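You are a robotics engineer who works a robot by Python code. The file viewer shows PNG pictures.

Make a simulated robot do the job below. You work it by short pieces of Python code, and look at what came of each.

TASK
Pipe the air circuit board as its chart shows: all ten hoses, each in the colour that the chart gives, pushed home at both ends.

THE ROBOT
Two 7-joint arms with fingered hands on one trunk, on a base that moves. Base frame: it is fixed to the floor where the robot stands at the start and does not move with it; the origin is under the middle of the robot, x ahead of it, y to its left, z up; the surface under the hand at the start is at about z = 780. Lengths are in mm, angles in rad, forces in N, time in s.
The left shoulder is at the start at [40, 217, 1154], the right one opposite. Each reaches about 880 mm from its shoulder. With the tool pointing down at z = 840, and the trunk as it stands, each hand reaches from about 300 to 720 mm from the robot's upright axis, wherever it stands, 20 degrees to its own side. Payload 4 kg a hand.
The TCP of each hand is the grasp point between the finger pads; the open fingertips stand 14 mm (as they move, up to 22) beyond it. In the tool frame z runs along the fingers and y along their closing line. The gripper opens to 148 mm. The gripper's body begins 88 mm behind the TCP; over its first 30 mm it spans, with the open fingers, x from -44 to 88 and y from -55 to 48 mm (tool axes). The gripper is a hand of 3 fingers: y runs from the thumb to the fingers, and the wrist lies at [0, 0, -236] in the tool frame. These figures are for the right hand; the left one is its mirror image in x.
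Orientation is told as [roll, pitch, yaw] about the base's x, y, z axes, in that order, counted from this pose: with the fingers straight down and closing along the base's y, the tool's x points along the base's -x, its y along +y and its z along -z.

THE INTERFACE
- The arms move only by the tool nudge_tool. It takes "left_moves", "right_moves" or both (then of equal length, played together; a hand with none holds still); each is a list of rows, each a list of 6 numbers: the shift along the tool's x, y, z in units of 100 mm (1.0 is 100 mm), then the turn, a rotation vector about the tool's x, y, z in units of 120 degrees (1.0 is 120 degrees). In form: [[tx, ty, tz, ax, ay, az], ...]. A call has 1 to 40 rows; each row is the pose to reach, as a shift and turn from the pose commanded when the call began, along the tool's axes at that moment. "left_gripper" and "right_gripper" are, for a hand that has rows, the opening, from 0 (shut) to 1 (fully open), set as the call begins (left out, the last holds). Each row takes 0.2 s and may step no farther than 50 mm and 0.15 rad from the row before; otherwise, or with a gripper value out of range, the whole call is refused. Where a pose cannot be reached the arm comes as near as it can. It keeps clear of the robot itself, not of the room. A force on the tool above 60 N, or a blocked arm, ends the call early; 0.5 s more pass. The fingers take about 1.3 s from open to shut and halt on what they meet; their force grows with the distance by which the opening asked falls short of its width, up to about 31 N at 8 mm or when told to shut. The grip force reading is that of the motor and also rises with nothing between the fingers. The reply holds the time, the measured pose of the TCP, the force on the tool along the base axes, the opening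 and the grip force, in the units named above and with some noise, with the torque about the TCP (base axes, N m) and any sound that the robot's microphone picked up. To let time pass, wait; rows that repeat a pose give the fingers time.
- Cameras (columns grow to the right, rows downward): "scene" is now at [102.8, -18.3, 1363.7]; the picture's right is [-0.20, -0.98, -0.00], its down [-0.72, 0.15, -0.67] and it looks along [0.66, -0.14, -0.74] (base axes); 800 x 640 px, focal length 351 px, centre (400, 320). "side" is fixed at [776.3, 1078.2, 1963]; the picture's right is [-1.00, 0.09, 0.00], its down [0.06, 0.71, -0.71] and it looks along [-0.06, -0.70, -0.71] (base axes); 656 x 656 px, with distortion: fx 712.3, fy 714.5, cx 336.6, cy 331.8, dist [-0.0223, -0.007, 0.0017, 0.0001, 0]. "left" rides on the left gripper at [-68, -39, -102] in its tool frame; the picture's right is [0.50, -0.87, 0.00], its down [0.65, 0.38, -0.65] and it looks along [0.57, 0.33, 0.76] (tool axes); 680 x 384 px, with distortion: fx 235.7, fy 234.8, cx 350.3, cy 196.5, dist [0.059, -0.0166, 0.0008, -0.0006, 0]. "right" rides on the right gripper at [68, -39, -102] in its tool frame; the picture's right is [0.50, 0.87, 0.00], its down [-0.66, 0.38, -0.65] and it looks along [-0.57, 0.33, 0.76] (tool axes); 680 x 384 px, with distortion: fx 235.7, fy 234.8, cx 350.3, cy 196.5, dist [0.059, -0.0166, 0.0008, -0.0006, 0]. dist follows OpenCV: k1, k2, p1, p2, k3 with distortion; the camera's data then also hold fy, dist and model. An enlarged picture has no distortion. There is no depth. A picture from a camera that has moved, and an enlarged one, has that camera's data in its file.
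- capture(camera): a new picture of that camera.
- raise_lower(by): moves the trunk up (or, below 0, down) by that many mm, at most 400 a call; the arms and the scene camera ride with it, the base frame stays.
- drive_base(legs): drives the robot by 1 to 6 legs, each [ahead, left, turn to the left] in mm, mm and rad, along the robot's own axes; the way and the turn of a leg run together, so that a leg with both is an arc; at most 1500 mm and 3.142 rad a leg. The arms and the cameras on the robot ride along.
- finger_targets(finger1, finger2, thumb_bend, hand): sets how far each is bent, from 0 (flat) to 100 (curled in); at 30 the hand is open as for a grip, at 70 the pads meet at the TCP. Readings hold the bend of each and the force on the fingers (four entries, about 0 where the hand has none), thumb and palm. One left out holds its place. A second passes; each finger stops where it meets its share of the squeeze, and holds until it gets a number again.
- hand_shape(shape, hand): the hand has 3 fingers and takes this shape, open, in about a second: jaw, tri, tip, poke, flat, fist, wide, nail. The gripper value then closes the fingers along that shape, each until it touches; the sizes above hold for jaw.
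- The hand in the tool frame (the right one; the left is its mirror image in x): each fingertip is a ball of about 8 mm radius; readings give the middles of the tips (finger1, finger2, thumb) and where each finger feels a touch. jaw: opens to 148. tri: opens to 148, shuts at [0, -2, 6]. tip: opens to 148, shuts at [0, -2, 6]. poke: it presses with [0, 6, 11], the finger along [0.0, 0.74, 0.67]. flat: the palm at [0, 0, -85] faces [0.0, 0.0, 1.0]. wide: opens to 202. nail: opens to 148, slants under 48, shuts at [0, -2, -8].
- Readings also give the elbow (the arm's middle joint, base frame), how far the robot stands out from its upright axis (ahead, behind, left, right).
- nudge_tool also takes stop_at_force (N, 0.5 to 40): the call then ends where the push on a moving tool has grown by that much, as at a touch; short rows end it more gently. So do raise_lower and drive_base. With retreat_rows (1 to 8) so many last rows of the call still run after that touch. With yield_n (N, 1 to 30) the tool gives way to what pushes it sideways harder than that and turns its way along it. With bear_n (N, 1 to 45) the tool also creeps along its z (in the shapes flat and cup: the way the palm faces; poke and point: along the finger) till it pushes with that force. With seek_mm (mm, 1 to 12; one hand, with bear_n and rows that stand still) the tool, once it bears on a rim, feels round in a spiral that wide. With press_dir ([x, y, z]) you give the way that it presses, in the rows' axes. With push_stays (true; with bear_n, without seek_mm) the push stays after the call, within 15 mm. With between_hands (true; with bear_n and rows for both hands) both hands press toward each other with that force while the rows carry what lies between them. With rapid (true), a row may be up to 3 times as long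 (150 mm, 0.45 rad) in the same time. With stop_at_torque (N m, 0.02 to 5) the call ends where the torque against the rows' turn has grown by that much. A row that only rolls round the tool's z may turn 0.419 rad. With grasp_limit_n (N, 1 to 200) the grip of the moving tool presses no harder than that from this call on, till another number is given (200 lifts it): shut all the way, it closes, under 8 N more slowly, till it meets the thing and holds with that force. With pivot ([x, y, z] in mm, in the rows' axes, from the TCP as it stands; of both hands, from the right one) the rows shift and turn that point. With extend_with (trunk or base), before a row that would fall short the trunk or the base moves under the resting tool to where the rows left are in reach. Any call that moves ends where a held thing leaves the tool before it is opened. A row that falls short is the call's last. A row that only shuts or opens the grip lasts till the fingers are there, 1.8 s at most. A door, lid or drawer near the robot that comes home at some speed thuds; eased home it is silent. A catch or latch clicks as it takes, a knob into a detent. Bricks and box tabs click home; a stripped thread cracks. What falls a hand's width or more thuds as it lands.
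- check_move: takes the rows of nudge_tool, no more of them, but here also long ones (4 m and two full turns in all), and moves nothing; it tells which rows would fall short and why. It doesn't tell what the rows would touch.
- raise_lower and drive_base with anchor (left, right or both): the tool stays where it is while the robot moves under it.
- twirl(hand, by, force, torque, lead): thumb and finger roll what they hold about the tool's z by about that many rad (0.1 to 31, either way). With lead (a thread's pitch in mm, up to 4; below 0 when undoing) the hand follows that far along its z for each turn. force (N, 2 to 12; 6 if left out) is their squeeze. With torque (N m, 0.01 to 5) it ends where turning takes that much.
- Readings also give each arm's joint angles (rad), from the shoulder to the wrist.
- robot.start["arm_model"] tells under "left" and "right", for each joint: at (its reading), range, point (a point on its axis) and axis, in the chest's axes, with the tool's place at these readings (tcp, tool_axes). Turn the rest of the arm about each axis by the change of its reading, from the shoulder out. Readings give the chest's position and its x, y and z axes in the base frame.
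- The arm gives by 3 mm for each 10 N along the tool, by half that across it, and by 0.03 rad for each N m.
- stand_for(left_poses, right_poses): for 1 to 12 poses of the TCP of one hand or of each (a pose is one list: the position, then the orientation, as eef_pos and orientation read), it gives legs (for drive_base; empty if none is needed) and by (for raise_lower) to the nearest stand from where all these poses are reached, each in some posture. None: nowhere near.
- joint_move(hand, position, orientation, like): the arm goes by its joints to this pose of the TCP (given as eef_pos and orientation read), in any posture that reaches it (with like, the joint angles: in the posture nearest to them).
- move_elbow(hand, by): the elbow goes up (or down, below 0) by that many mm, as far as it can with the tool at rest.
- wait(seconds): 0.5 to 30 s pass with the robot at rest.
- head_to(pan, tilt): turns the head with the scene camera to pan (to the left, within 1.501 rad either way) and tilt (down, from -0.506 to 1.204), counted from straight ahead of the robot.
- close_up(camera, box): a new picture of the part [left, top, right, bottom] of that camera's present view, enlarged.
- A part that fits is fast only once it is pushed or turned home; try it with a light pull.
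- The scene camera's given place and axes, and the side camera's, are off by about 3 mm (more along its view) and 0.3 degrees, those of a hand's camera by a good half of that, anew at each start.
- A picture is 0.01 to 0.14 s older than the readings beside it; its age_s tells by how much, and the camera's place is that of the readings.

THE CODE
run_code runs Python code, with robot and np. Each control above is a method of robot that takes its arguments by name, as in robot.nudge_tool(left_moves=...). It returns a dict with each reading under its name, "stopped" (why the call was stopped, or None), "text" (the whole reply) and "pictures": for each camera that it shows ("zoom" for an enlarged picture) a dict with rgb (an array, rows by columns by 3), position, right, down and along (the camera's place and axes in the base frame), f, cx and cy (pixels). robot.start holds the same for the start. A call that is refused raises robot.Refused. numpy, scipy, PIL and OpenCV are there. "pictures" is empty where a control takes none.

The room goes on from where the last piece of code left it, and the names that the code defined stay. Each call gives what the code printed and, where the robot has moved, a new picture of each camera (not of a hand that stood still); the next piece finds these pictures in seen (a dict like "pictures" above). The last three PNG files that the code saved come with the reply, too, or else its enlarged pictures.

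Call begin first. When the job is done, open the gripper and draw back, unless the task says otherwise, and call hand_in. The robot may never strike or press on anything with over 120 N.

Request:
begin()

```text
The code runs in /workdir/runs/start0.
t: 0.0
left_eef_pos: [452.0, -18.6, 1177.2]
left_orientation: [0.001, 0.0, 0.003]
left_ft_force: [0.0, 0.2, 0.1]
left_torque: [-0.02, 0.0, 0.0]
left_gripper_width: 148.0
left_gripper_force: 0.1
left_shape: jaw
left_bend: [30.0, 30.0, 30.0]
left_finger forces: [0.1, 0.0, 0.1, 0.0, 0.1, 0.0]
left_fingertips: [[-71.5, 41.0, 5.5], [70.4, 41.4, 5.9], [0.5, -81.7, 6.1]]
left_joint angles: [2.117, 0.14, -1.532, 1.382, -1.838, 2.21, -1.045]
left_elbow: [350.6, 237.7, 1345.2]
right_eef_pos: [356.9, -382.8, 1190.5]
right_orientation: [0.001, 0.0, -0.001]
right_ft_force: [-0.5, 0.2, 1.2]
right_torque: [-0.01, -0.04, -0.01]
right_gripper_width: 147.7
right_gripper_force: 0.0
right_shape: jaw
right_bend: [30.0, 30.0, 30.0]
right_finger forces: [0.0, 0.1, 0.1, 0.0, 0.0, 0.0]
right_fingertips: [[70.8, 41.2, 6.0], [-71.2, 41.4, 5.7], [-0.9, -81.5, 6.3]]
right_joint angles: [-0.124, 2.26, 0.459, 1.826, -1.497, 1.993, 1.401]
right_elbow: [96.7, -487.7, 1393.8]
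trunk travel left (down, up): [-325.0, 181.0]
robot x, y, heading: [-4.0, -0.2, 0.004]
stands out: [547.0, 276.0, 298.0, 573.0]
chest position: [4.2, -1.4, 1153.8]
chest axes: [[1.0, 0.0, -0.0037], [0.0, 1.0, 0.0017], [0.0037, -0.0017, 1.0]]
head pan, tilt: [-0.202, 0.826]
at 0 s; pictures: scene, right, left, side
```

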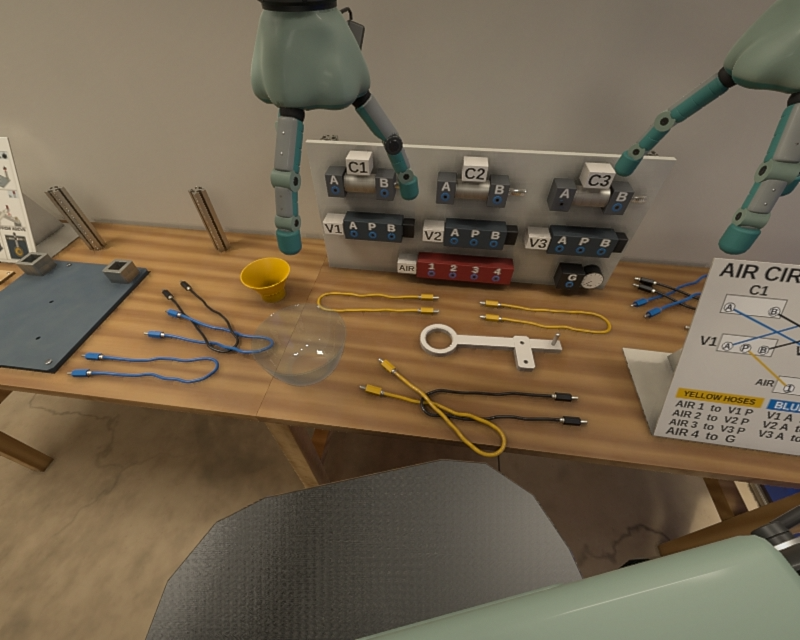

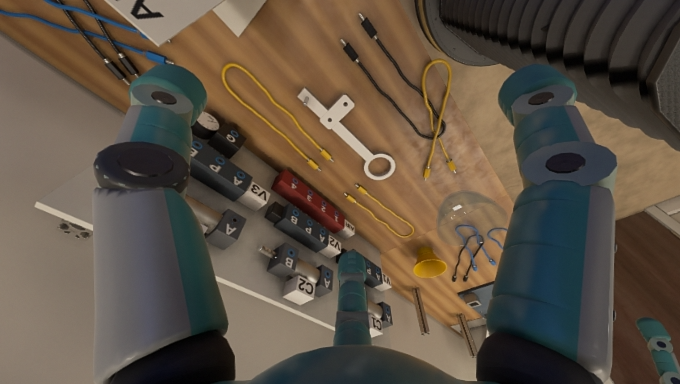

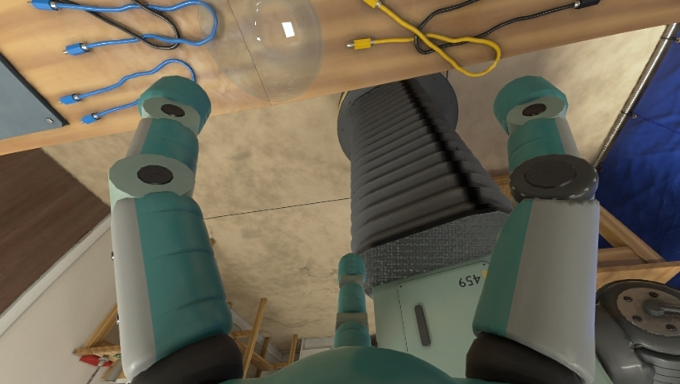

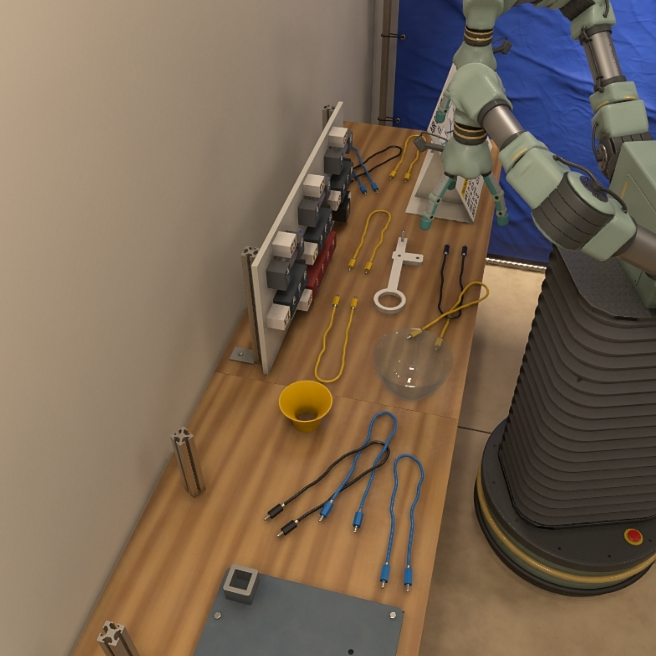

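```python
import numpy as np, cv2, json
from PIL import Image
print(robot.start.keys())
print(robot.start['arm_model'])
print({k:(v if k!='rgb' else v.shape) for k,v in robot.start['pictures']['scene'].items()})
print({k:(v if k!='rgb' else v.shape) for k,v in robot.start['pictures']['left'].items()})
r=robot.close_up(camera='scene',box=[290,120,690,330])
Image.fromarray(r['pictures']['zoom']['rgb']).save('a.png')
r=robot.head_to(pan=-0.9,tilt=0.8)
print(r['text'])
r=robot.close_up(camera='scene',box=[200,150,600,470])
Image.fromarray(r['pictures']['zoom']['rgb']).save('b.png')
```

```text
dict_keys(['stopped', 'text', 't', 'left_eef_pos', 'left_orientation', 'left_ft_force', 'left_torque', 'left_gripper_width', 'left_gripper_force', 'left_shape', 'left_bend', 'left_finger forces', 'left_fingertips', 'left_joint angles', 'left_elbow', 'right_eef_pos', 'right_orientation', 'right_ft_force', 'right_torque', 'right_gripper_width', 'right_gripper_force', 'right_shape', 'right_bend', 'right_finger forces', 'right_fingertips', 'right_joint angles', 'right_elbow', 'trunk travel left (down, up)', 'robot x, y, heading', 'stands out', 'chest position', 'chest axes', 'head pan, tilt', 'pictures', 'arm_model'])
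{'left': {'at': [2.11656, 0.13945, -1.53205, 1.38317, -1.83818, 2.20976, -1.04545], 'range': [[-1.15192, 2.96706], [-0.40143, 2.56563], [-2.56563, 2.56563], [0.03491, 2.51327], [-2.86234, 2.86234], [-2.86234, 2.86234], [-3.00197, 3.00197]], 'point': [[35.7, 148.4, 0.7], [35.7, 218.5, 0.6], [128.3, 233.8, 57.2], [347.1, 239.9, 192.6], [394.1, 165.5, 225.2], [442.1, -13.2, 263.3], [442.5, -13.4, 208.3]], 'axis': [[0.0, -1.0, 0.0017], [-0.5222, 0.0014, 0.8528], [-0.8445, -0.1399, -0.5169], [0.5264, -0.0398, -0.8493], [-0.2541, 0.9459, -0.2018], [0.4301, 0.7512, 0.5007], [-0.007, 0.0033, 1.0]], 'slides': [False, False, False, False, False, False, False], 'tcp': [443.8, -14.0, 27.6], 'tool_axes': [[-1.0, -0.0009, -0.007], [-0.0009, 1.0, -0.0033], [0.007, -0.0033, -1.0]]}, 'right': {'at': [-0.12444, 2.2609, 0.45937, 1.82596, -1.49749, 1.99386, 1.40167], 'range': [[-1.15192, 2.96706], [-0.40143, 2.56563], [-2.56563, 2.56563], [0.03491, 2.51327], [-2.86234, 2.86234], [-2.86234, 2.86234], [-3.00197, 3.00197]], 'point': [[35.7, -144.5, 1.2], [35.7, -214.6, 1.3], [44.1, -299.0, 70.7], [91.7, -487.4, 239.5], [179.4, -466.1, 265.4], [345.9, -377.7, 277.4], [346.3, -377.8, 222.4]], 'axis': [[0.0, -1.0, 0.0017], [-0.9927, 0.0002, 0.1205], [0.0767, -0.7702, 0.6332], [-0.3568, 0.5718, 0.7387], [0.8815, 0.4678, 0.0636], [0.1512, 0.8523, -0.5008], [0.0079, -0.0021, -1.0]], 'slides': [False, False, False, False, False, False, False], 'tcp': [347.7, -378.2, 41.7], 'tool_axes': [[-1.0, 0.0018, -0.0079], [0.0018, 1.0, -0.0021], [0.0079, -0.0021, -1.0]]}}
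{'position': array([ 102.8,  -18.3, 1363.7]), 'right': array([-2.019e-01, -9.794e-01, -9.000e-04]), 'down': array([-0.7227,  0.1496, -0.6748]), 'along': array([ 0.6611, -0.1356, -0.738 ]), 'f': 351.3, 'cx': 400.0, 'cy': 320.0, 'age_s': 0.026, 'rgb': (640, 800, 3)}
{'position': array([ 521.6,  -57.6, 1278.4]), 'right': array([-0.4983, -0.867 ,  0.0018]), 'down': array([-0.6552,  0.3778,  0.6542]), 'along': array([-0.5679,  0.3248, -0.7564]), 'f': 235.7, 'cx': 350.3, 'cy': 196.5, 'fy': 234.8, 'dist': array([ 0.059 , -0.0166,  0.0008, -0.0006,  0.    ]), 'model': 'radial', 'age_s': 0.036, 'rgb': (384, 680, 3)}
t: 1.5
left_eef_pos: [451.7, -18.5, 1177.0]
left_orientation: [0.003, 0.002, 0.002]
left_ft_force: [-0.1, -1.1, -0.2]
left_torque: [-0.01, -0.02, 0.02]
left_gripper_width: 148.0
left_gripper_force: 0.1
left_shape: jaw
left_bend: [30.0, 30.0, 30.0]
left_finger forces: [0.1, 0.0, 0.0, 0.0, 0.0, 0.1]
left_fingertips: [[-71.5, 41.0, 5.5], [70.4, 41.4, 5.9], [0.5, -81.7, 6.1]]
left_joint angles: [2.117, 0.14, -1.532, 1.384, -1.838, 2.211, -1.045]
left_elbow: [350.6, 237.7, 1345.2]
right_eef_pos: [357.2, -382.6, 1190.6]
right_orientation: [0.001, 0.0, -0.001]
right_ft_force: [-0.1, -0.6, 0.6]
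right_torque: [0.02, -0.02, 0.0]
right_gripper_width: 147.7
right_gripper_force: 0.0
right_shape: jaw
right_bend: [30.0, 30.0, 30.0]
right_finger forces: [0.0, 0.0, 0.0, 0.0, 0.0, 0.0]
right_fingertips: [[70.8, 41.2, 6.0], [-71.2, 41.4, 5.7], [-0.9, -81.5, 6.3]]
right_joint angles: [-0.126, 2.262, 0.459, 1.824, -1.496, 1.993, 1.4]
right_elbow: [97.3, -488.7, 1391.8]
trunk travel left (down, up): [-325.0, 181.0]
robot x, y, heading: [-4.0, -0.2, 0.004]
stands out: [547.0, 276.0, 298.0, 572.0]
chest position: [4.2, -1.5, 1153.8]
chest axes: [[1.0, 0.0, -0.0037], [0.0, 1.0, 0.0017], [0.0037, -0.0017, 1.0]]
head pan, tilt: [-0.901, 0.801]
at 1 s; pictures: scene, side, a.png, b.png
```

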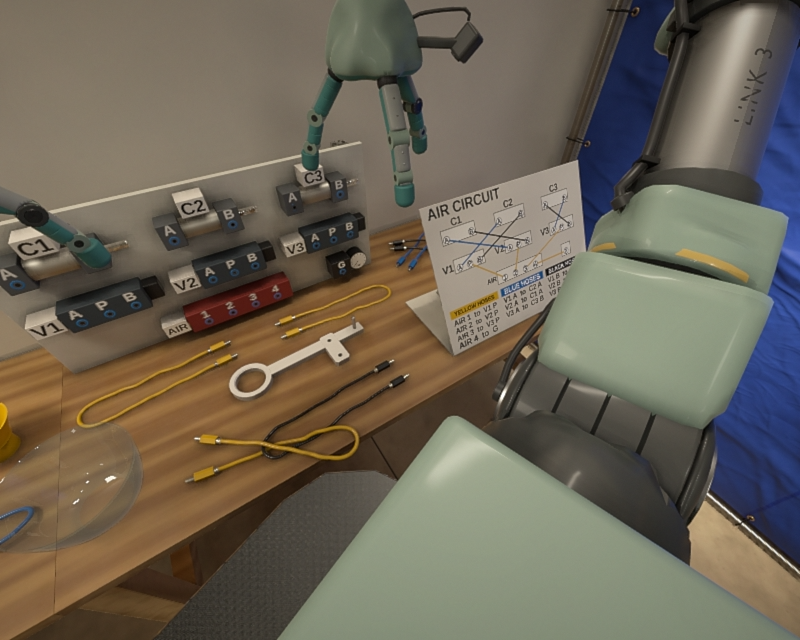

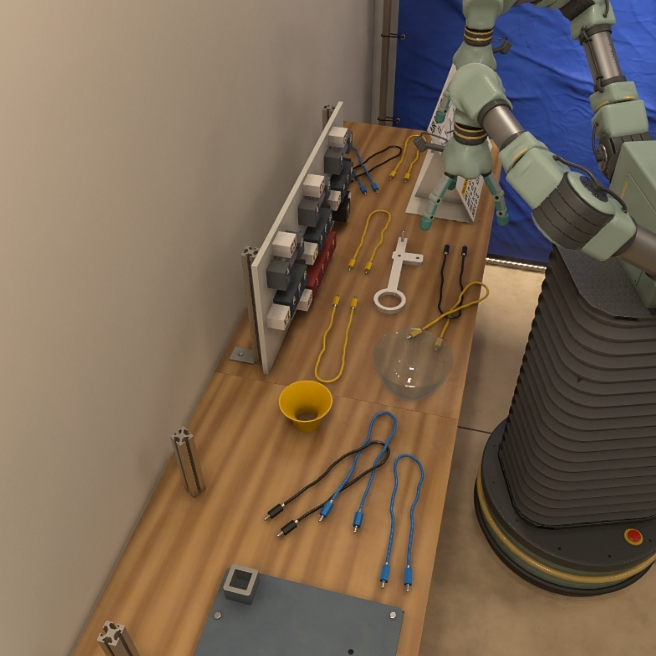

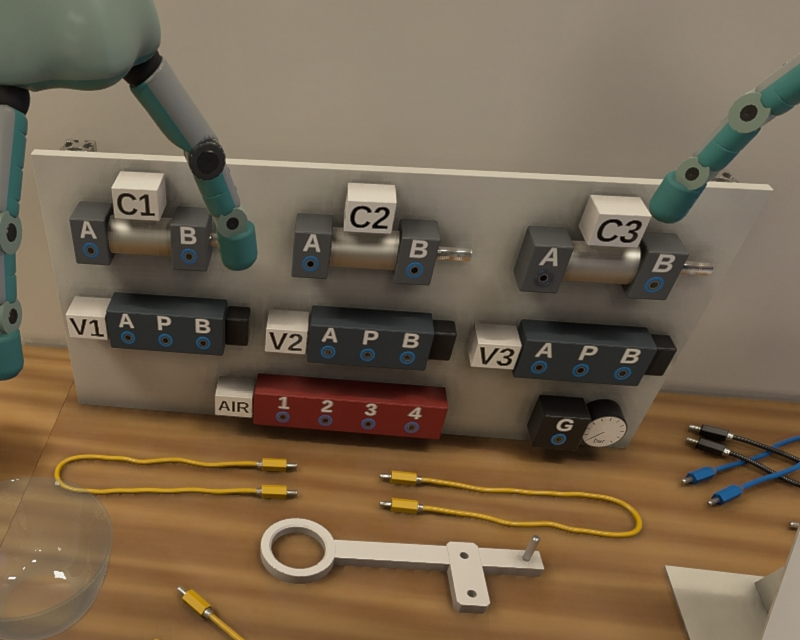

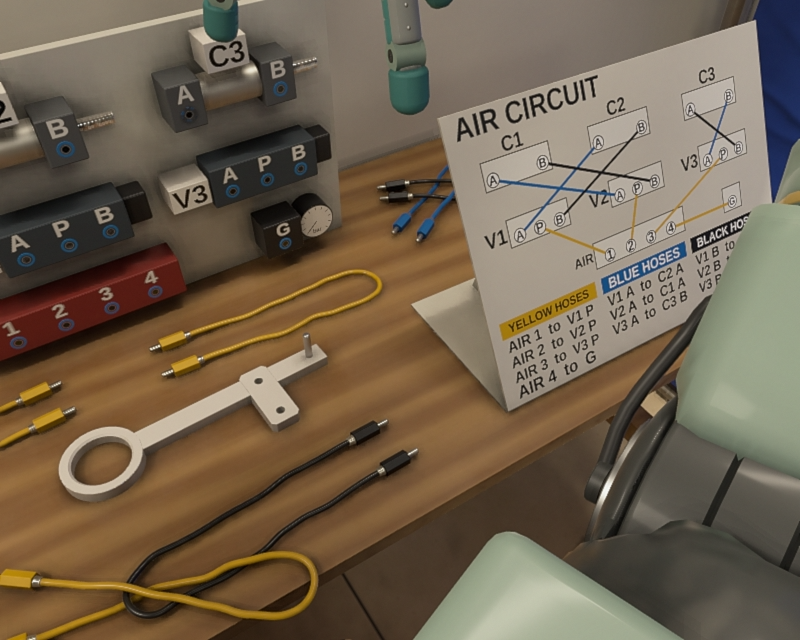

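```python
def sv(r,name,key='zoom'):
    Image.fromarray(r['pictures'][key]['rgb']).save(name)
r=robot.close_up(camera='scene',box=[410,160,610,360]); sv(r,'a.png')
r=robot.close_up(camera='side',box=[290,90,510,310]); sv(r,'b.png')
r=robot.close_up(camera='side',box=[240,360,480,600]); sv(r,'c.png')
```

```text
at 1 s; pictures: a.png, b.png, c.png
```

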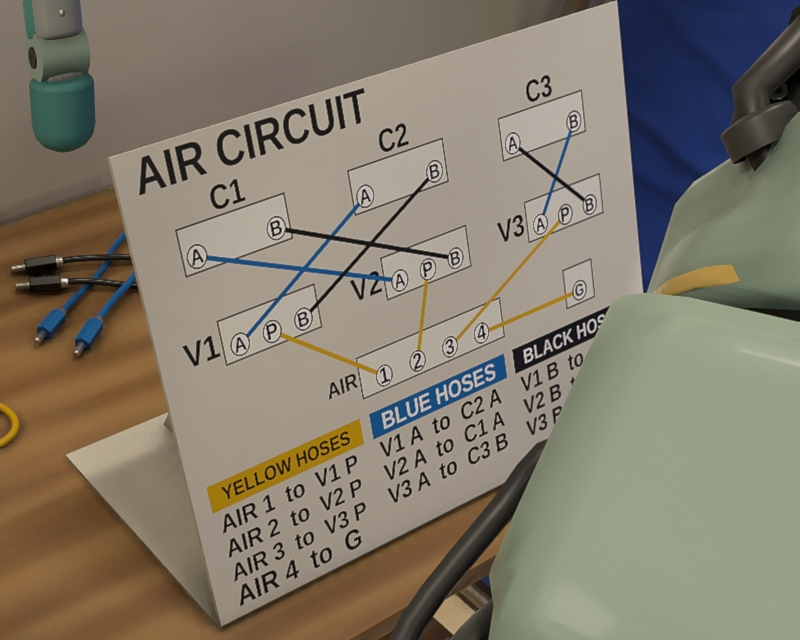

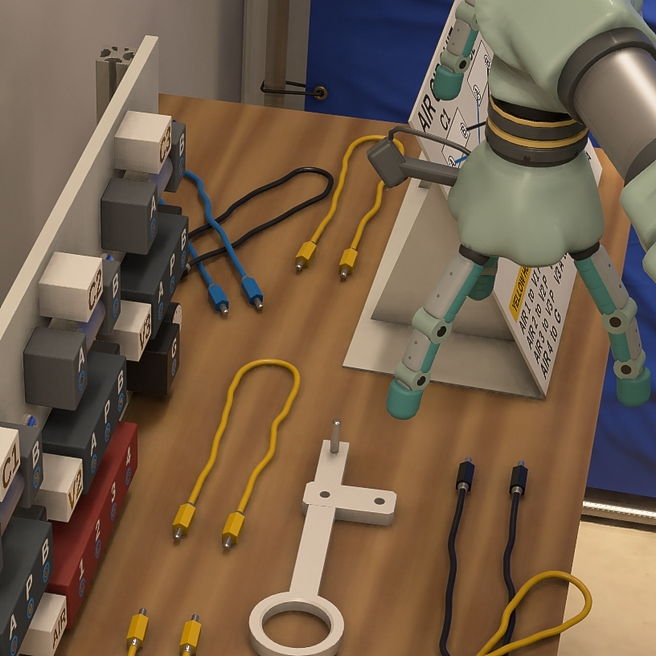

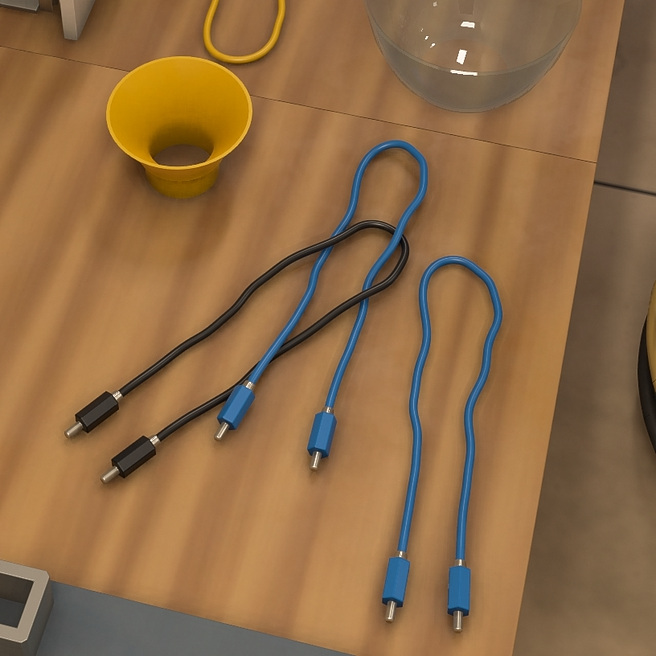

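```python
import time
from scipy.spatial.transform import Rotation as Rot
np.set_printoptions(precision=2,suppress=True,linewidth=160)
def camR(p):
    R=np.array([p['right'],p['down'],p['along']],float).T
    u,_,vt=np.linalg.svd(R); return u@vt
def Kd(p):
    K=np.array([[p['f'],0,p['cx']],[0,p.get('fy',p['f']),p['cy']],[0,0,1.]])
    d=np.array(p['dist'],float) if 'dist' in p else np.zeros(5)
    return K,d
def ray(p,uv):
    K,d=Kd(p)
    n=cv2.undistortPointsIter(np.array([[uv]],float),K,d,None,None,(cv2.TERM_CRITERIA_COUNT|cv2.TERM_CRITERIA_EPS,50,1e-9))[0,0]
    v=camR(p)@np.array([n[0],n[1],1.]); return np.array(p['position'],float),v/np.linalg.norm(v)
def onz(p,uv,z=780):
    o,v=ray(p,uv); return o+v*(z-o[2])/v[2]
def onplane(p,uv,pt,n):
    o,v=ray(p,uv); return o+v*np.dot(np.array(pt)-o,n)/np.dot(v,n)
def proj(p,X):
    K,d=Kd(p); X=np.atleast_2d(np.array(X,float)); Xc=(X-np.array(p['position']))@camR(p)
    return cv2.projectPoints(Xc,np.zeros(3),np.zeros(3),K,d)[0][:,0].squeeze()
def tri(obs):
    A=np.zeros((3,3));b=np.zeros(3);rs=[ray(p,uv) for p,uv in obs]
    for o,v in rs:
        M=np.eye(3)-np.outer(v,v);A+=M;b+=M@o
    X=np.linalg.solve(A,b)
    return X,[float(np.linalg.norm(np.cross(X-o,v)).round(1)) for o,v in rs]
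S0=robot.start['pictures']['scene']; D0=robot.start['pictures']['side']; R0=robot.start['pictures']['right']
for n,uv in dict(boardL=(329,267),boardR=(603,289),ytip1=(438,297),ytip2=(438,311),yloop=(318,301),y2tip=(480,302),y2loop=(611,324),edgeL=(258,417),edgeR=(750,478),bowl=(300,360),funnel=(268,298),chartBL=(655,434),chartBack=(624,348),blk1=(578,398),blk2=(587,422),y3a=(380,360),y3b=(360,387),bl1=(70,374),bl2=(82,356),bl3=(146,335),bl4=(166,311),bk1=(164,291),bk2=(181,282),ring=(438,339),pin=(556,345)).items():
    print(n,onz(S0,uv,783))
print(tri([(S0,(308,141)),(D0,(256,265))]))
print(tri([(S0,(676,158)),(D0,(341,102))]))
print(tri([(S0,(438,297)),(D0,(337,296))]))
```

```text
boardL [843.18  18.02 783.  ]
boardR [ 622.94 -629.61  783.  ]
ytip1 [ 677.32 -228.63  783.  ]
ytip2 [ 632.69 -215.98  783.  ]
yloop [721.57  52.03 783.  ]
y2tip [ 640.98 -320.6   783.  ]
y2loop [ 516.45 -580.27  783.  ]
edgeL [444.15 171.26 783.  ]
edgeR [ 177.94 -599.95  783.  ]
bowl [556.37  95.93 783.  ]
funnel [755.97 167.96 783.  ]
chartBL [ 272.58 -502.19  783.  ]
chartBack [ 450.71 -566.62  783.  ]
blk1 [ 363.18 -409.65  783.  ]
blk2 [ 316.43 -399.57  783.  ]
y3a [523.49 -63.06 783.  ]
y3b [468.82 -15.31 783.  ]
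bl1 [613.58 539.3  783.  ]
bl2 [657.16 533.58 783.  ]
bl3 [691.09 420.5  783.  ]
bl4 [759.26 395.35 783.  ]
bk1 [832.29 416.17 783.  ]
bk2 [858.86 382.67 783.  ]
ring [ 552.71 -193.31  783.  ]
pin [ 486.75 -431.71  783.  ]
(array([ 841.41,   14.76, 1091.24]), [4.2, 4.2])
(array([ 619.45, -617.27, 1094.29]), [6.0, 6.0])
(array([ 667.02, -221.75,  786.32]), [6.6, 6.6])
at 1 s; pictures: none, as the robot has not moved
```

```python
r=robot.drive_base(legs=[[0,0,-0.34]])
print(r['text'])
r=robot.head_to(pan=0.0,tilt=0.6)
for sh in ['tip','nail','jaw']:
    r=robot.hand_shape(shape=sh,hand='left')
    for g in [0.3,0.2,0.1,0.0]:
        r=robot.nudge_tool(left_moves=[[0]*6]*3,left_gripper=g)
        print(sh,g,r['left_gripper_width'],r['left_bend'],r['left_fingertips'],r['left_gripper_force'],r['left_finger forces'])
        if g==0.1:
            z=robot.close_up(camera='scene',box=[250,20,550,320]); sv(z,sh+'.png')
```

```text
t: 3.1
left_eef_pos: [422.9, -165.6, 1177.2]
left_orientation: [-0.001, 0.001, -0.338]
left_ft_force: [0.1, 0.9, 0.4]
left_torque: [0.0, 0.01, -0.01]
left_gripper_width: 148.0
left_gripper_force: 0.0
left_shape: jaw
left_bend: [30.0, 30.0, 30.0]
left_finger forces: [0.0, 0.0, 0.0, 0.1, 0.0, 0.0]
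left_fingertips: [[-71.5, 41.0, 5.5], [70.4, 41.4, 5.9], [0.5, -81.7, 6.1]]
left_joint angles: [2.117, 0.141, -1.534, 1.382, -1.838, 2.211, -1.047]
left_elbow: [412.1, 108.1, 1343.5]
right_eef_pos: [211.4, -478.2, 1191.0]
right_orientation: [0.002, 0.002, -0.34]
right_ft_force: [0.6, -0.3, -0.1]
right_torque: [0.03, -0.01, -0.02]
right_gripper_width: 147.7
right_gripper_force: 0.0
right_shape: jaw
right_bend: [30.0, 30.0, 30.0]
right_finger forces: [0.1, 0.1, 0.0, 0.0, 0.1, 0.0]
right_fingertips: [[70.8, 41.2, 6.0], [-71.2, 41.4, 5.7], [-0.9, -81.5, 6.3]]
right_joint angles: [-0.127, 2.264, 0.461, 1.824, -1.496, 1.993, 1.401]
right_elbow: [-71.5, -491.5, 1391.6]
trunk travel left (down, up): [-325.0, 181.0]
robot x, y, heading: [1.1, 0.7, -0.34]
stands out: [548.0, 276.0, 299.0, 572.0]
chest position: [4.8, -3.1, 1153.8]
chest axes: [[0.9434, -0.3317, -0.004], [0.3317, 0.9434, 0.0012], [0.0034, -0.0025, 1.0]]
head pan, tilt: [-0.901, 0.801]
tip 0.3 44.4 [58.0, 58.0, 58.0] [[-25.8, 14.7, 5.7], [25.6, 15.1, 6.0], [-0.1, -30.0, 5.7]] 0.1 [0.0, 0.1, 0.2, 0.0, 0.0, 0.1]
tip 0.2 29.8 [63.0, 62.0, 62.0] [[-18.6, 10.8, 5.6], [19.8, 9.9, 5.0], [0.5, -23.3, 6.2]] 0.0 [0.0, 0.0, 0.1, 0.0, 0.0, 0.0]
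tip 0.1 14.8 [67.0, 67.0, 66.0] [[-11.6, 6.6, 4.8], [12.1, 7.2, 5.1], [0.3, -15.0, 5.7]] 0.1 [0.0, 0.0, 0.0, 0.0, 0.0, 0.0]
tip 0.0 0.0 [71.0, 71.0, 70.0] [[-5.3, 4.1, 4.1], [6.0, 3.8, 4.4], [-0.3, -4.8, 4.9]] 31.1 [0.1, 0.0, 0.0, 0.0, 0.1, 0.0]
nail 0.3 46.5 [62.0, 62.0, 50.0] [[-26.3, 15.0, -8.0], [26.2, 15.0, -8.2], [-0.2, -30.2, -8.2]] 0.1 [0.0, 0.0, 0.1, 0.0, 0.0, 0.0]
nail 0.2 27.4 [68.0, 67.0, 55.0] [[-18.9, 11.1, -8.2], [18.9, 10.4, -8.7], [-0.2, -22.8, -8.1]] 0.0 [0.0, 0.0, 0.1, 0.0, 0.1, 0.0]
nail 0.1 14.9 [72.0, 72.0, 59.0] [[-14.0, 6.7, -7.9], [12.5, 6.6, -8.5], [0.2, -15.3, -8.3]] 0.1 [0.1, 0.0, 0.1, 0.0, 0.0, 0.1]
nail 0.0 0.0 [75.0, 75.0, 85.0] [[-5.2, 2.4, -8.7], [5.5, 2.8, -9.1], [0.3, -5.5, -9.1]] 31.0 [0.0, 0.0, 0.0, 0.1, 0.0, 0.0]
jaw 0.3 44.1 [58.0, 59.0, 58.0] [[-25.0, 14.3, 6.3], [25.2, 14.8, 6.1], [-0.4, -29.9, 5.8]] 0.1 [0.1, 0.0, 0.0, 0.0, 0.0, 0.0]
jaw 0.2 30.4 [62.0, 62.0, 62.0] [[-18.7, 11.6, 6.1], [18.4, 11.0, 4.9], [0.0, -22.8, 5.7]] 0.0 [0.0, 0.0, 0.1, 0.1, 0.0, 0.0]
jaw 0.1 16.0 [66.0, 66.0, 66.0] [[-13.4, 7.6, 5.3], [14.0, 7.4, 6.2], [0.3, -14.8, 5.8]] 0.0 [0.1, 0.1, 0.1, 0.0, 0.0, 0.0]
jaw 0.0 0.3 [71.0, 71.0, 70.0] [[-4.8, 4.0, 6.4], [5.3, 3.4, 5.5], [0.2, -4.6, 5.9]] 31.0 [0.0, 0.1, 0.0, 0.0, 0.1, 0.1]
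at 29 s; pictures: scene, right, left, side, tip.png, nail.png, jaw.png
```

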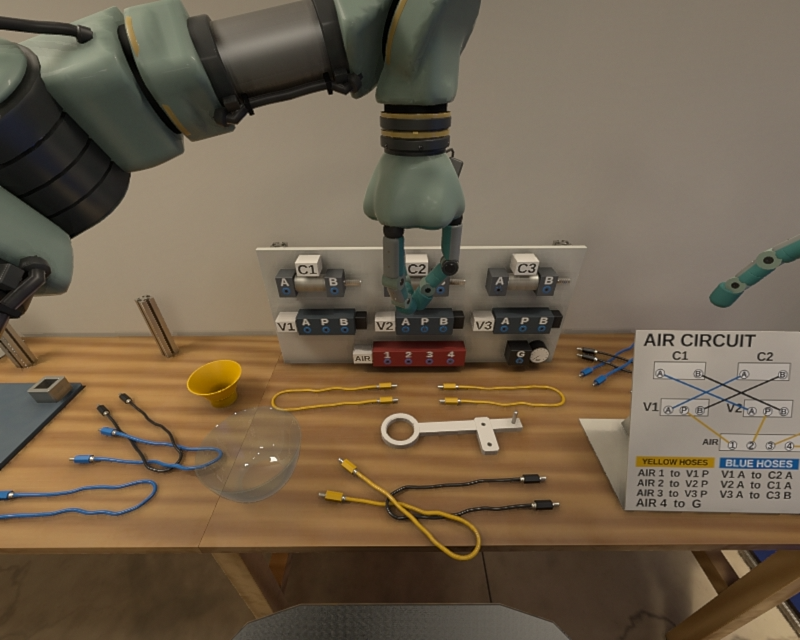

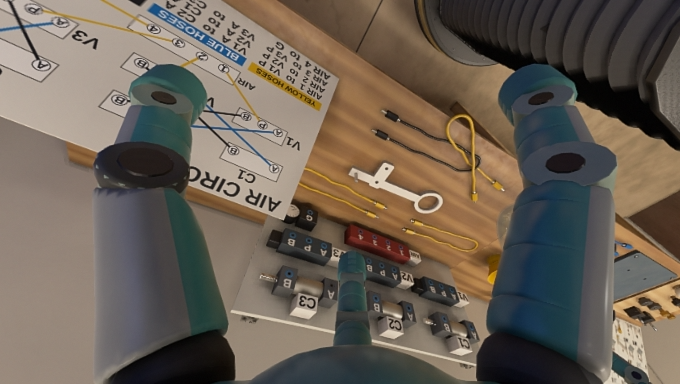

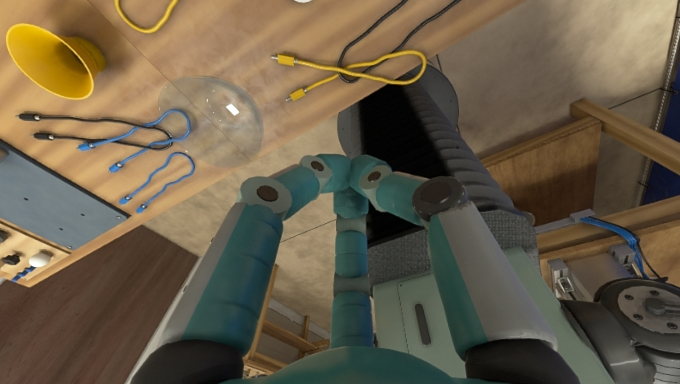

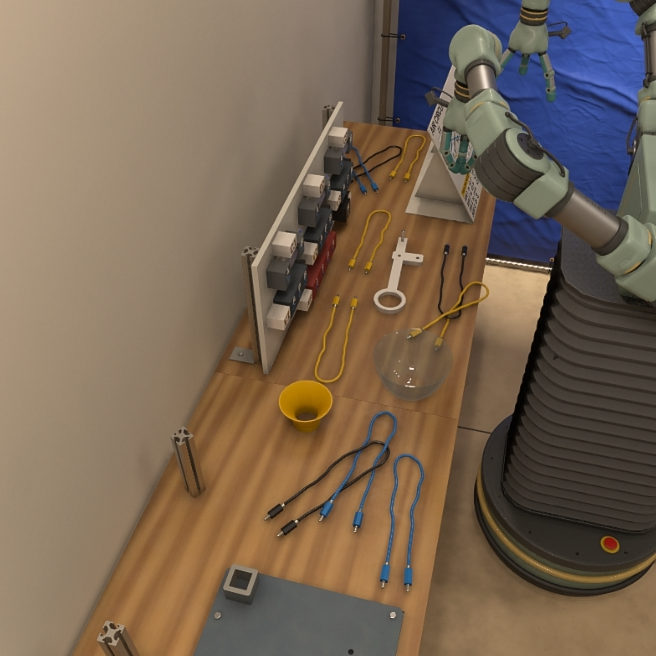

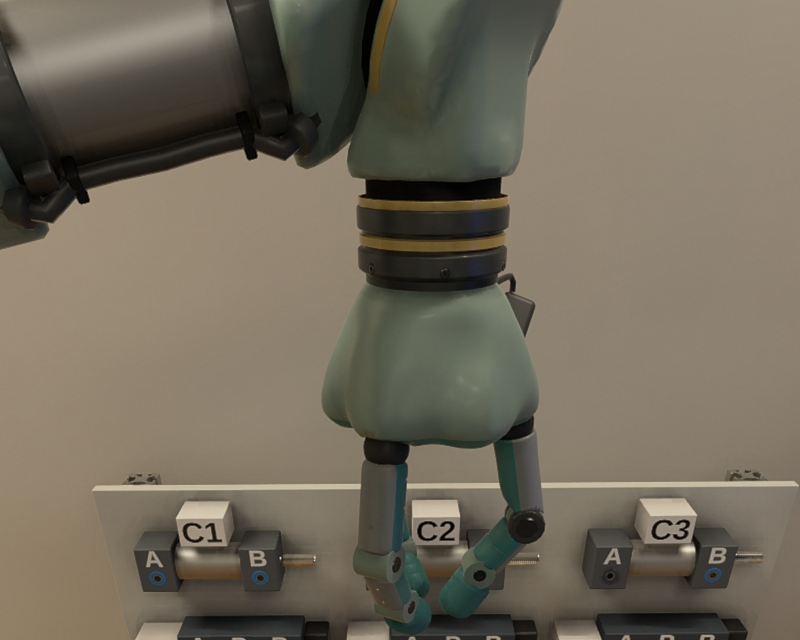

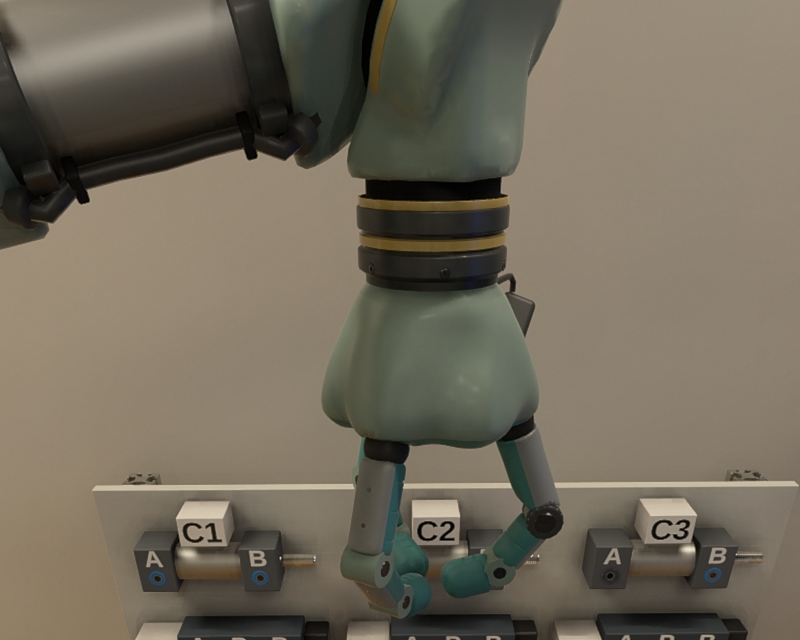

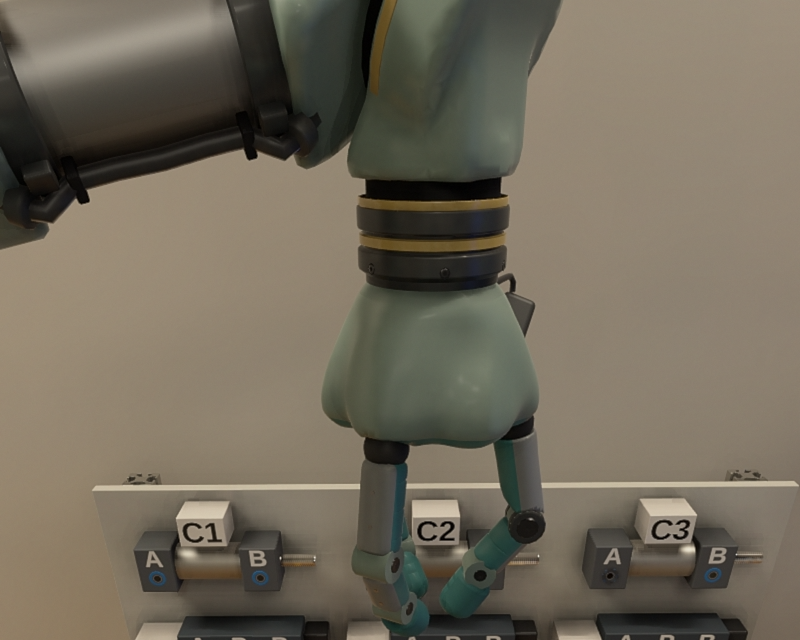

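```python
YAW=-0.338
def Rz(a): return Rot.from_euler('z',a).as_matrix()
def Ry(a): return Rot.from_euler('y',a).as_matrix()
def Rx(a): return Rot.from_euler('x',a).as_matrix()
def unit(v): v=np.array(v,float); return v/np.linalg.norm(v)
RT=Rz(YAW)          # table frame -> base frame
def B(p): return RT@np.array(p,float)
def T(p): return RT.T@np.array(p,float)
F0=np.diag([-1.,1,-1])
def ori2R(o): return Rot.from_euler('xyz',o).as_matrix()@F0
def R2ori(R): return list(Rot.from_matrix(R@F0).as_euler('xyz'))
ST={}
def upd(r):
    if 'left_eef_pos' in r: ST['r']=r
    return r
upd(r)
def pose(h,r=None):
    r=r or ST['r']; return np.array(r[h+'_eef_pos'],float),ori2R(r[h+'_orientation'])
def rd(t=0.5): return upd(robot.wait(seconds=t))
def mkrows(p0,R0,wps,step=30,astep=0.12):
    rows=[];pp,Rp=p0,R0
    for p,R in wps:
        p=np.array(p,float); R=Rp if R is None else R
        rv=Rot.from_matrix(Rp.T@R).as_rotvec()
        n=max(1,int(np.ceil(max(np.linalg.norm(p-pp)/step,np.linalg.norm(rv)/astep))))
        for i in range(1,n+1):
            q=pp+(p-pp)*i/n; Q=Rp@Rot.from_rotvec(rv*i/n).as_matrix()
            rows.append((q,Q))
        pp,Rp=p,R
    return rows
def rel(p0,R0,poses):
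    return [[float(x) for x in list(R0.T@(q-p0)/100)+list(Rot.from_matrix(R0.T@Q).as_rotvec()/(2*np.pi/3))] for q,Q in poses]
def info(h,r=None):
    r=r or ST['r'];p,R=pose(h,r)
    print(h,'T',T(p).round(1),'z',T(R[:,2]),'y',T(R[:,1]),'F',T(r[h+'_ft_force']).round(1),'w',r[h+'_gripper_width'],'gf',r[h+'_gripper_force'],'stop',r['stopped'])
def go(h,wps,g=None,step=30,astep=0.12,hold=0,quiet=False,**kw):
    p0,R0=pose(h); ps=mkrows(p0,R0,wps,step,astep); ps+= [ps[-1]]*hold
    while ps:
        ch,ps=ps[:40],ps[40:]
        a={h+'_moves':rel(p0,R0,ch)}
        if g is not None: a[h+'_gripper']=float(g)
        r=upd(robot.nudge_tool(**a,**kw))
        if r['stopped']: print('STOP',r['stopped']); break
        p0,R0=ch[-1]
    p,R=pose(h); e=np.linalg.norm(p-ch[-1][0]); ea=Rot.from_matrix(R.T@ch[-1][1]).magnitude()
    if not quiet or e>4 or ea>0.04:
        info(h); 
        if e>4 or ea>0.04: print('  !! off by',round(e,1),round(ea,3), [l for l in r['text'].split('\n') if 'short' in l or 'reach' in l])
    return r
def chk(h,wps):
    p0,R0=pose(h); r=robot.check_move(**{h+'_moves':rel(p0,R0,mkrows(p0,R0,wps,step=400,astep=1.0))}); return r['text']
RDOWN=RT@F0
p,R=pose('left'); print(T(p), R@unit([0.57,0.33,0.76]), seen['left']['along'])
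r=go('left',[(B([430,330,1180]),RDOWN)],g=0.3)
print(r['text'])
r=upd(robot.head_to(pan=0,tilt=0.6))
S1=robot.capture(camera='scene')['pictures']['scene']
Z={}
for n,box in dict(a=[265,245,435,381],b=[420,245,590,381]).items():
    z=robot.close_up(camera='scene',box=box); sv(z,n+'.png'); Z[n]=z['pictures']['zoom']
z=robot.close_up(camera='side',box=[250,140,370,340]); sv(z,'c.png'); Z['c']=z['pictures']['zoom']
print({k:(v if k!='rgb' else v.shape) for k,v in Z['c'].items()})
```

```text
[ 451.47  -17.27 1177.2 ] [-0.43  0.5  -0.75] [-0.43  0.5  -0.76]
left T [ 429.1  333.  1181. ] z [-0. -0. -1.] y [-0.  1. -0.] F [-0.6 -0.3 -0.5] w 44.8 gf 0.1 stop None
t: 32.8
left_eef_pos: [515.3, 171.9, 1181.0]
left_orientation: [-0.001, 0.001, -0.338]
left_ft_force: [-0.7, -0.1, -0.5]
left_torque: [0.01, 0.01, 0.0]
left_gripper_width: 44.8
left_gripper_force: 0.1
left_shape: jaw
left_bend: [58.0, 58.0, 58.0]
left_finger forces: [0.1, 0.1, 0.0, 0.1, 0.0, 0.1]
left_fingertips: [[-25.9, 15.7, 5.6], [26.2, 15.0, 5.5], [0.6, -29.6, 6.3]]
left_joint angles: [2.389, 0.92, -1.901, 1.665, -1.943, 2.363, -1.716]
left_elbow: [365.3, 390.6, 1327.6]
right_eef_pos: [210.0, -477.9, 1191.6]
right_orientation: [0.0, -0.001, -0.339]
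right_ft_force: [0.8, 0.6, 0.2]
right_torque: [-0.01, -0.04, 0.03]
right_gripper_width: 147.7
right_gripper_force: 0.1
right_shape: jaw
right_bend: [30.0, 30.0, 30.0]
right_finger forces: [0.0, 0.0, 0.0, 0.1, 0.1, 0.1]
right_fingertips: [[70.8, 41.2, 6.0], [-71.2, 41.4, 5.7], [-0.9, -81.5, 6.3]]
right_joint angles: [-0.127, 2.262, 0.459, 1.822, -1.497, 1.993, 1.398]
right_elbow: [-71.5, -491.5, 1391.6]
left joints allow a turn about the tool's z of: [1.222, -4.887]
trunk travel left (down, up): [-325.0, 181.0]
robot x, y, heading: [1.1, 0.7, -0.338]
stands out: [524.0, 276.0, 565.0, 571.0]
chest position: [3.7, -1.1, 1153.6]
chest axes: [[0.9436, -0.3312, -0.0033], [0.3312, 0.9436, 0.0002], [0.003, -0.0012, 1.0]]
head pan, tilt: [0.0, 0.6]
{'position': array([ 776.3, 1078.2, 1963. ]), 'right': array([-1.  ,  0.09,  0.  ]), 'down': array([ 0.06,  0.71, -0.71]), 'along': array([-0.06, -0.7 , -0.71]), 'f': 2335.6, 'cx': 415.4, 'cy': 629.0, 'age_s': 0.106, 'rgb': (656, 656, 3)}
at 34 s; pictures: scene, left, side, a.png, b.png, c.png
```

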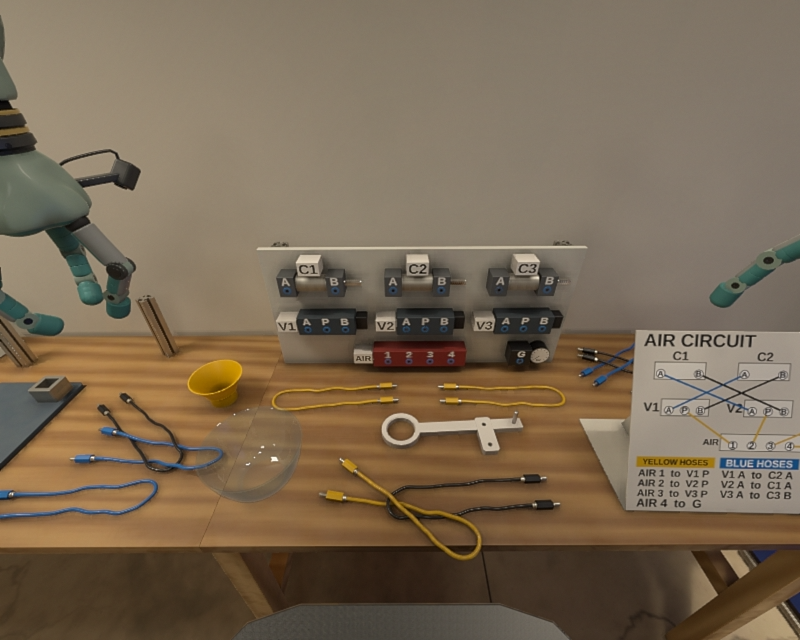

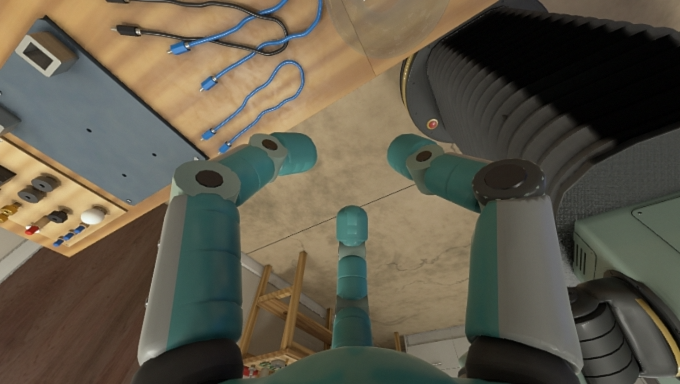

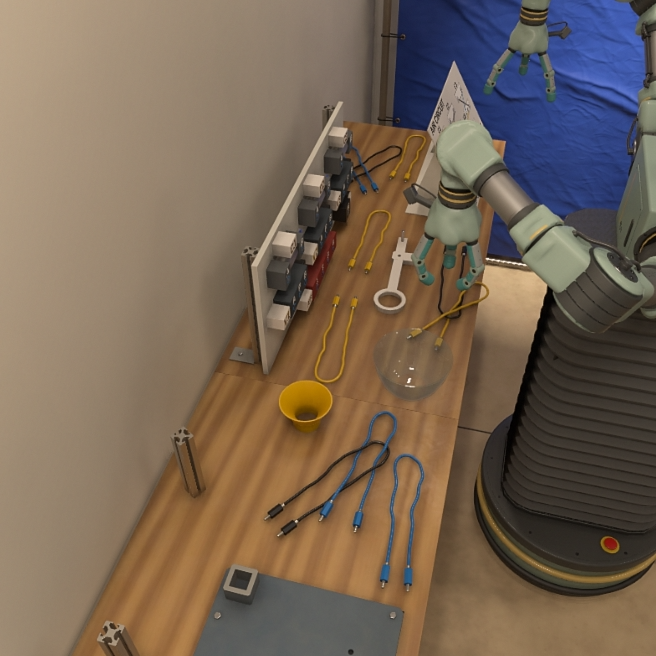

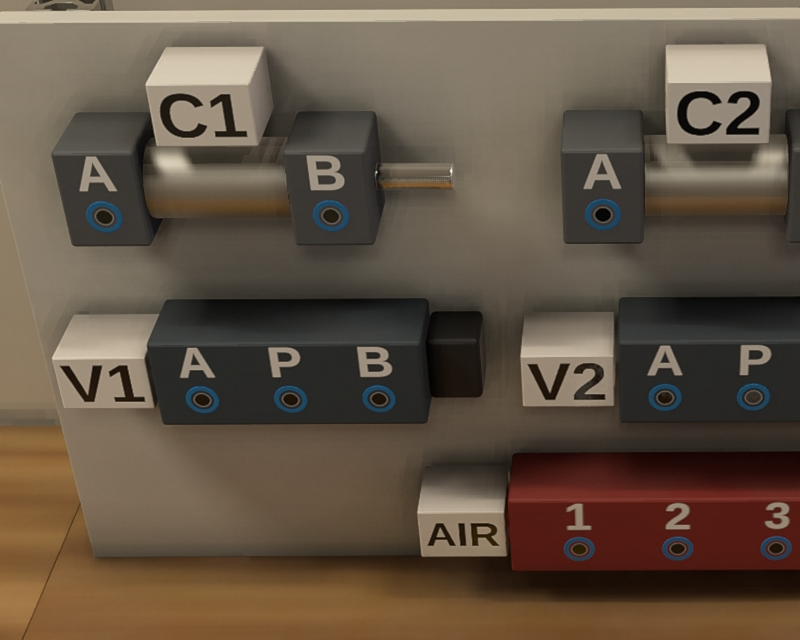

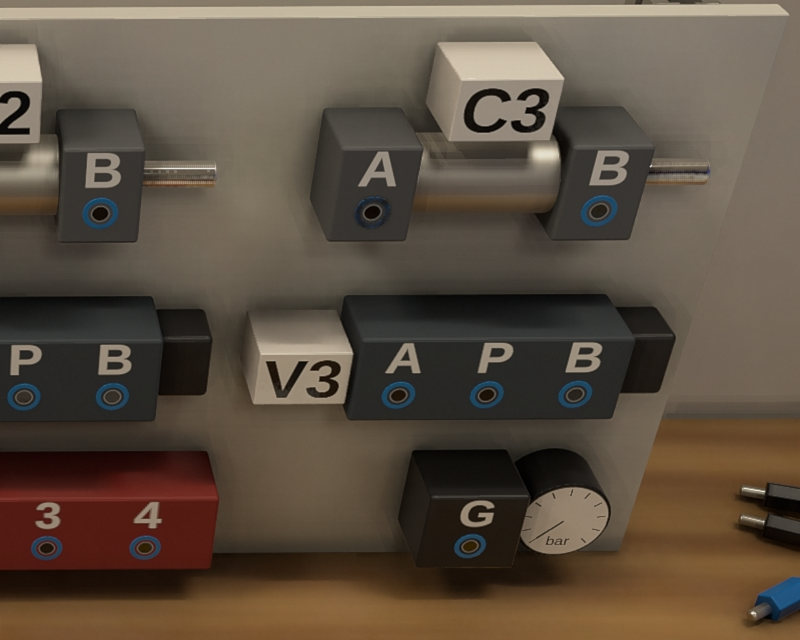

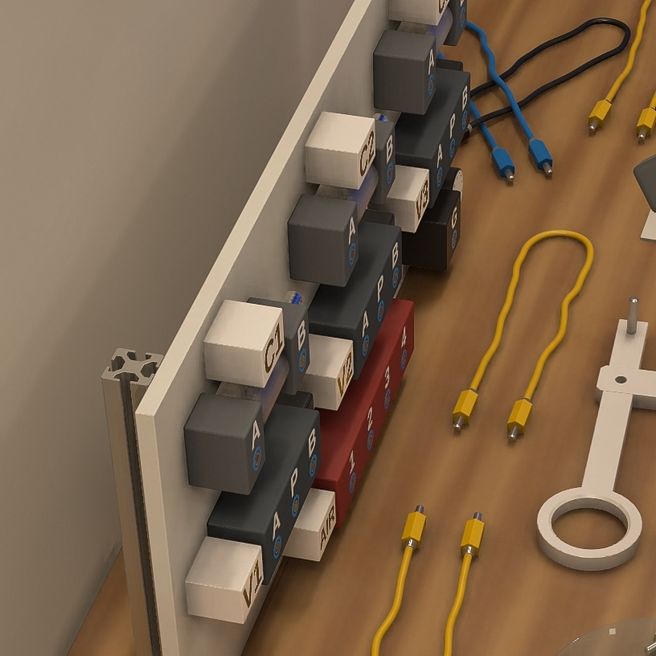

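```python
pa=dict(C1A=(104,216),C1B=(331,215),C2A=(603,214),V1A=(202,399),V1P=(290,399),V1B=(379,399),V2A=(665,397),V2P=(753,397),A1=(579,548),A2=(678,548),A3=(776,547))
pb=dict(C2B=(100,213),C3A=(372,212),C3B=(599,210),V2B=(112,397),V3A=(399,395),V3P=(487,394),V3B=(575,394),A4=(145,547),G=(470,546))
pc=dict(C1A=(257,459),C1B=(302,357),C2A=(354,253),C3A=(433,78),V1A=(277,548),V1P=(296,505),V1B=(314,464),A1=(353,484),A2=(370,439),A3=(387,397),A4=(403,356),G=(454,235))
for k in pc:
    o=(Z['a'],pa[k]) if k in pa else (Z['b'],pb[k])
    X,e=tri([o,(Z['c'],pc[k])]); print(k,T(X),e)
z=robot.close_up(camera='scene',box=[365,360,485,456]); sv(z,'a.png'); Z['d']=z['pictures']['zoom']
z=robot.close_up(camera='scene',box=[480,450,580,530]); sv(z,'b.png'); Z['e']=z['pictures']['zoom']
z=robot.close_up(camera='side',box=[350,520,450,620]); sv(z,'c.png'); Z['f']=z['pictures']['zoom']
```

```text
C1A [ 745.73  236.76 1015.62] [4.1, 4.1]
C1B [ 745.77  135.93 1017.12] [3.1, 3.1]
C2A [ 744.17   16.58 1017.32] [4.3, 4.3]
C3A [ 742.87 -202.35 1021.  ] [2.6, 2.6]
V1A [746.11 208.77 914.95] [4.5, 4.5]
V1P [745.37 166.45 915.86] [4.1, 4.1]
V1B [745.01 123.96 916.31] [4.0, 4.0]
A1 [745.85  31.47 820.24] [5.5, 5.5]
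A2 [746.15 -19.22 820.98] [4.7, 4.7]
A3 [746.02 -69.03 821.98] [4.5, 4.5]
A4 [ 746.11 -119.2   822.67] [3.9, 3.9]
G [ 745.12 -283.36  824.25] [4.0, 4.0]
at 34 s; pictures: a.png, b.png, c.png
```

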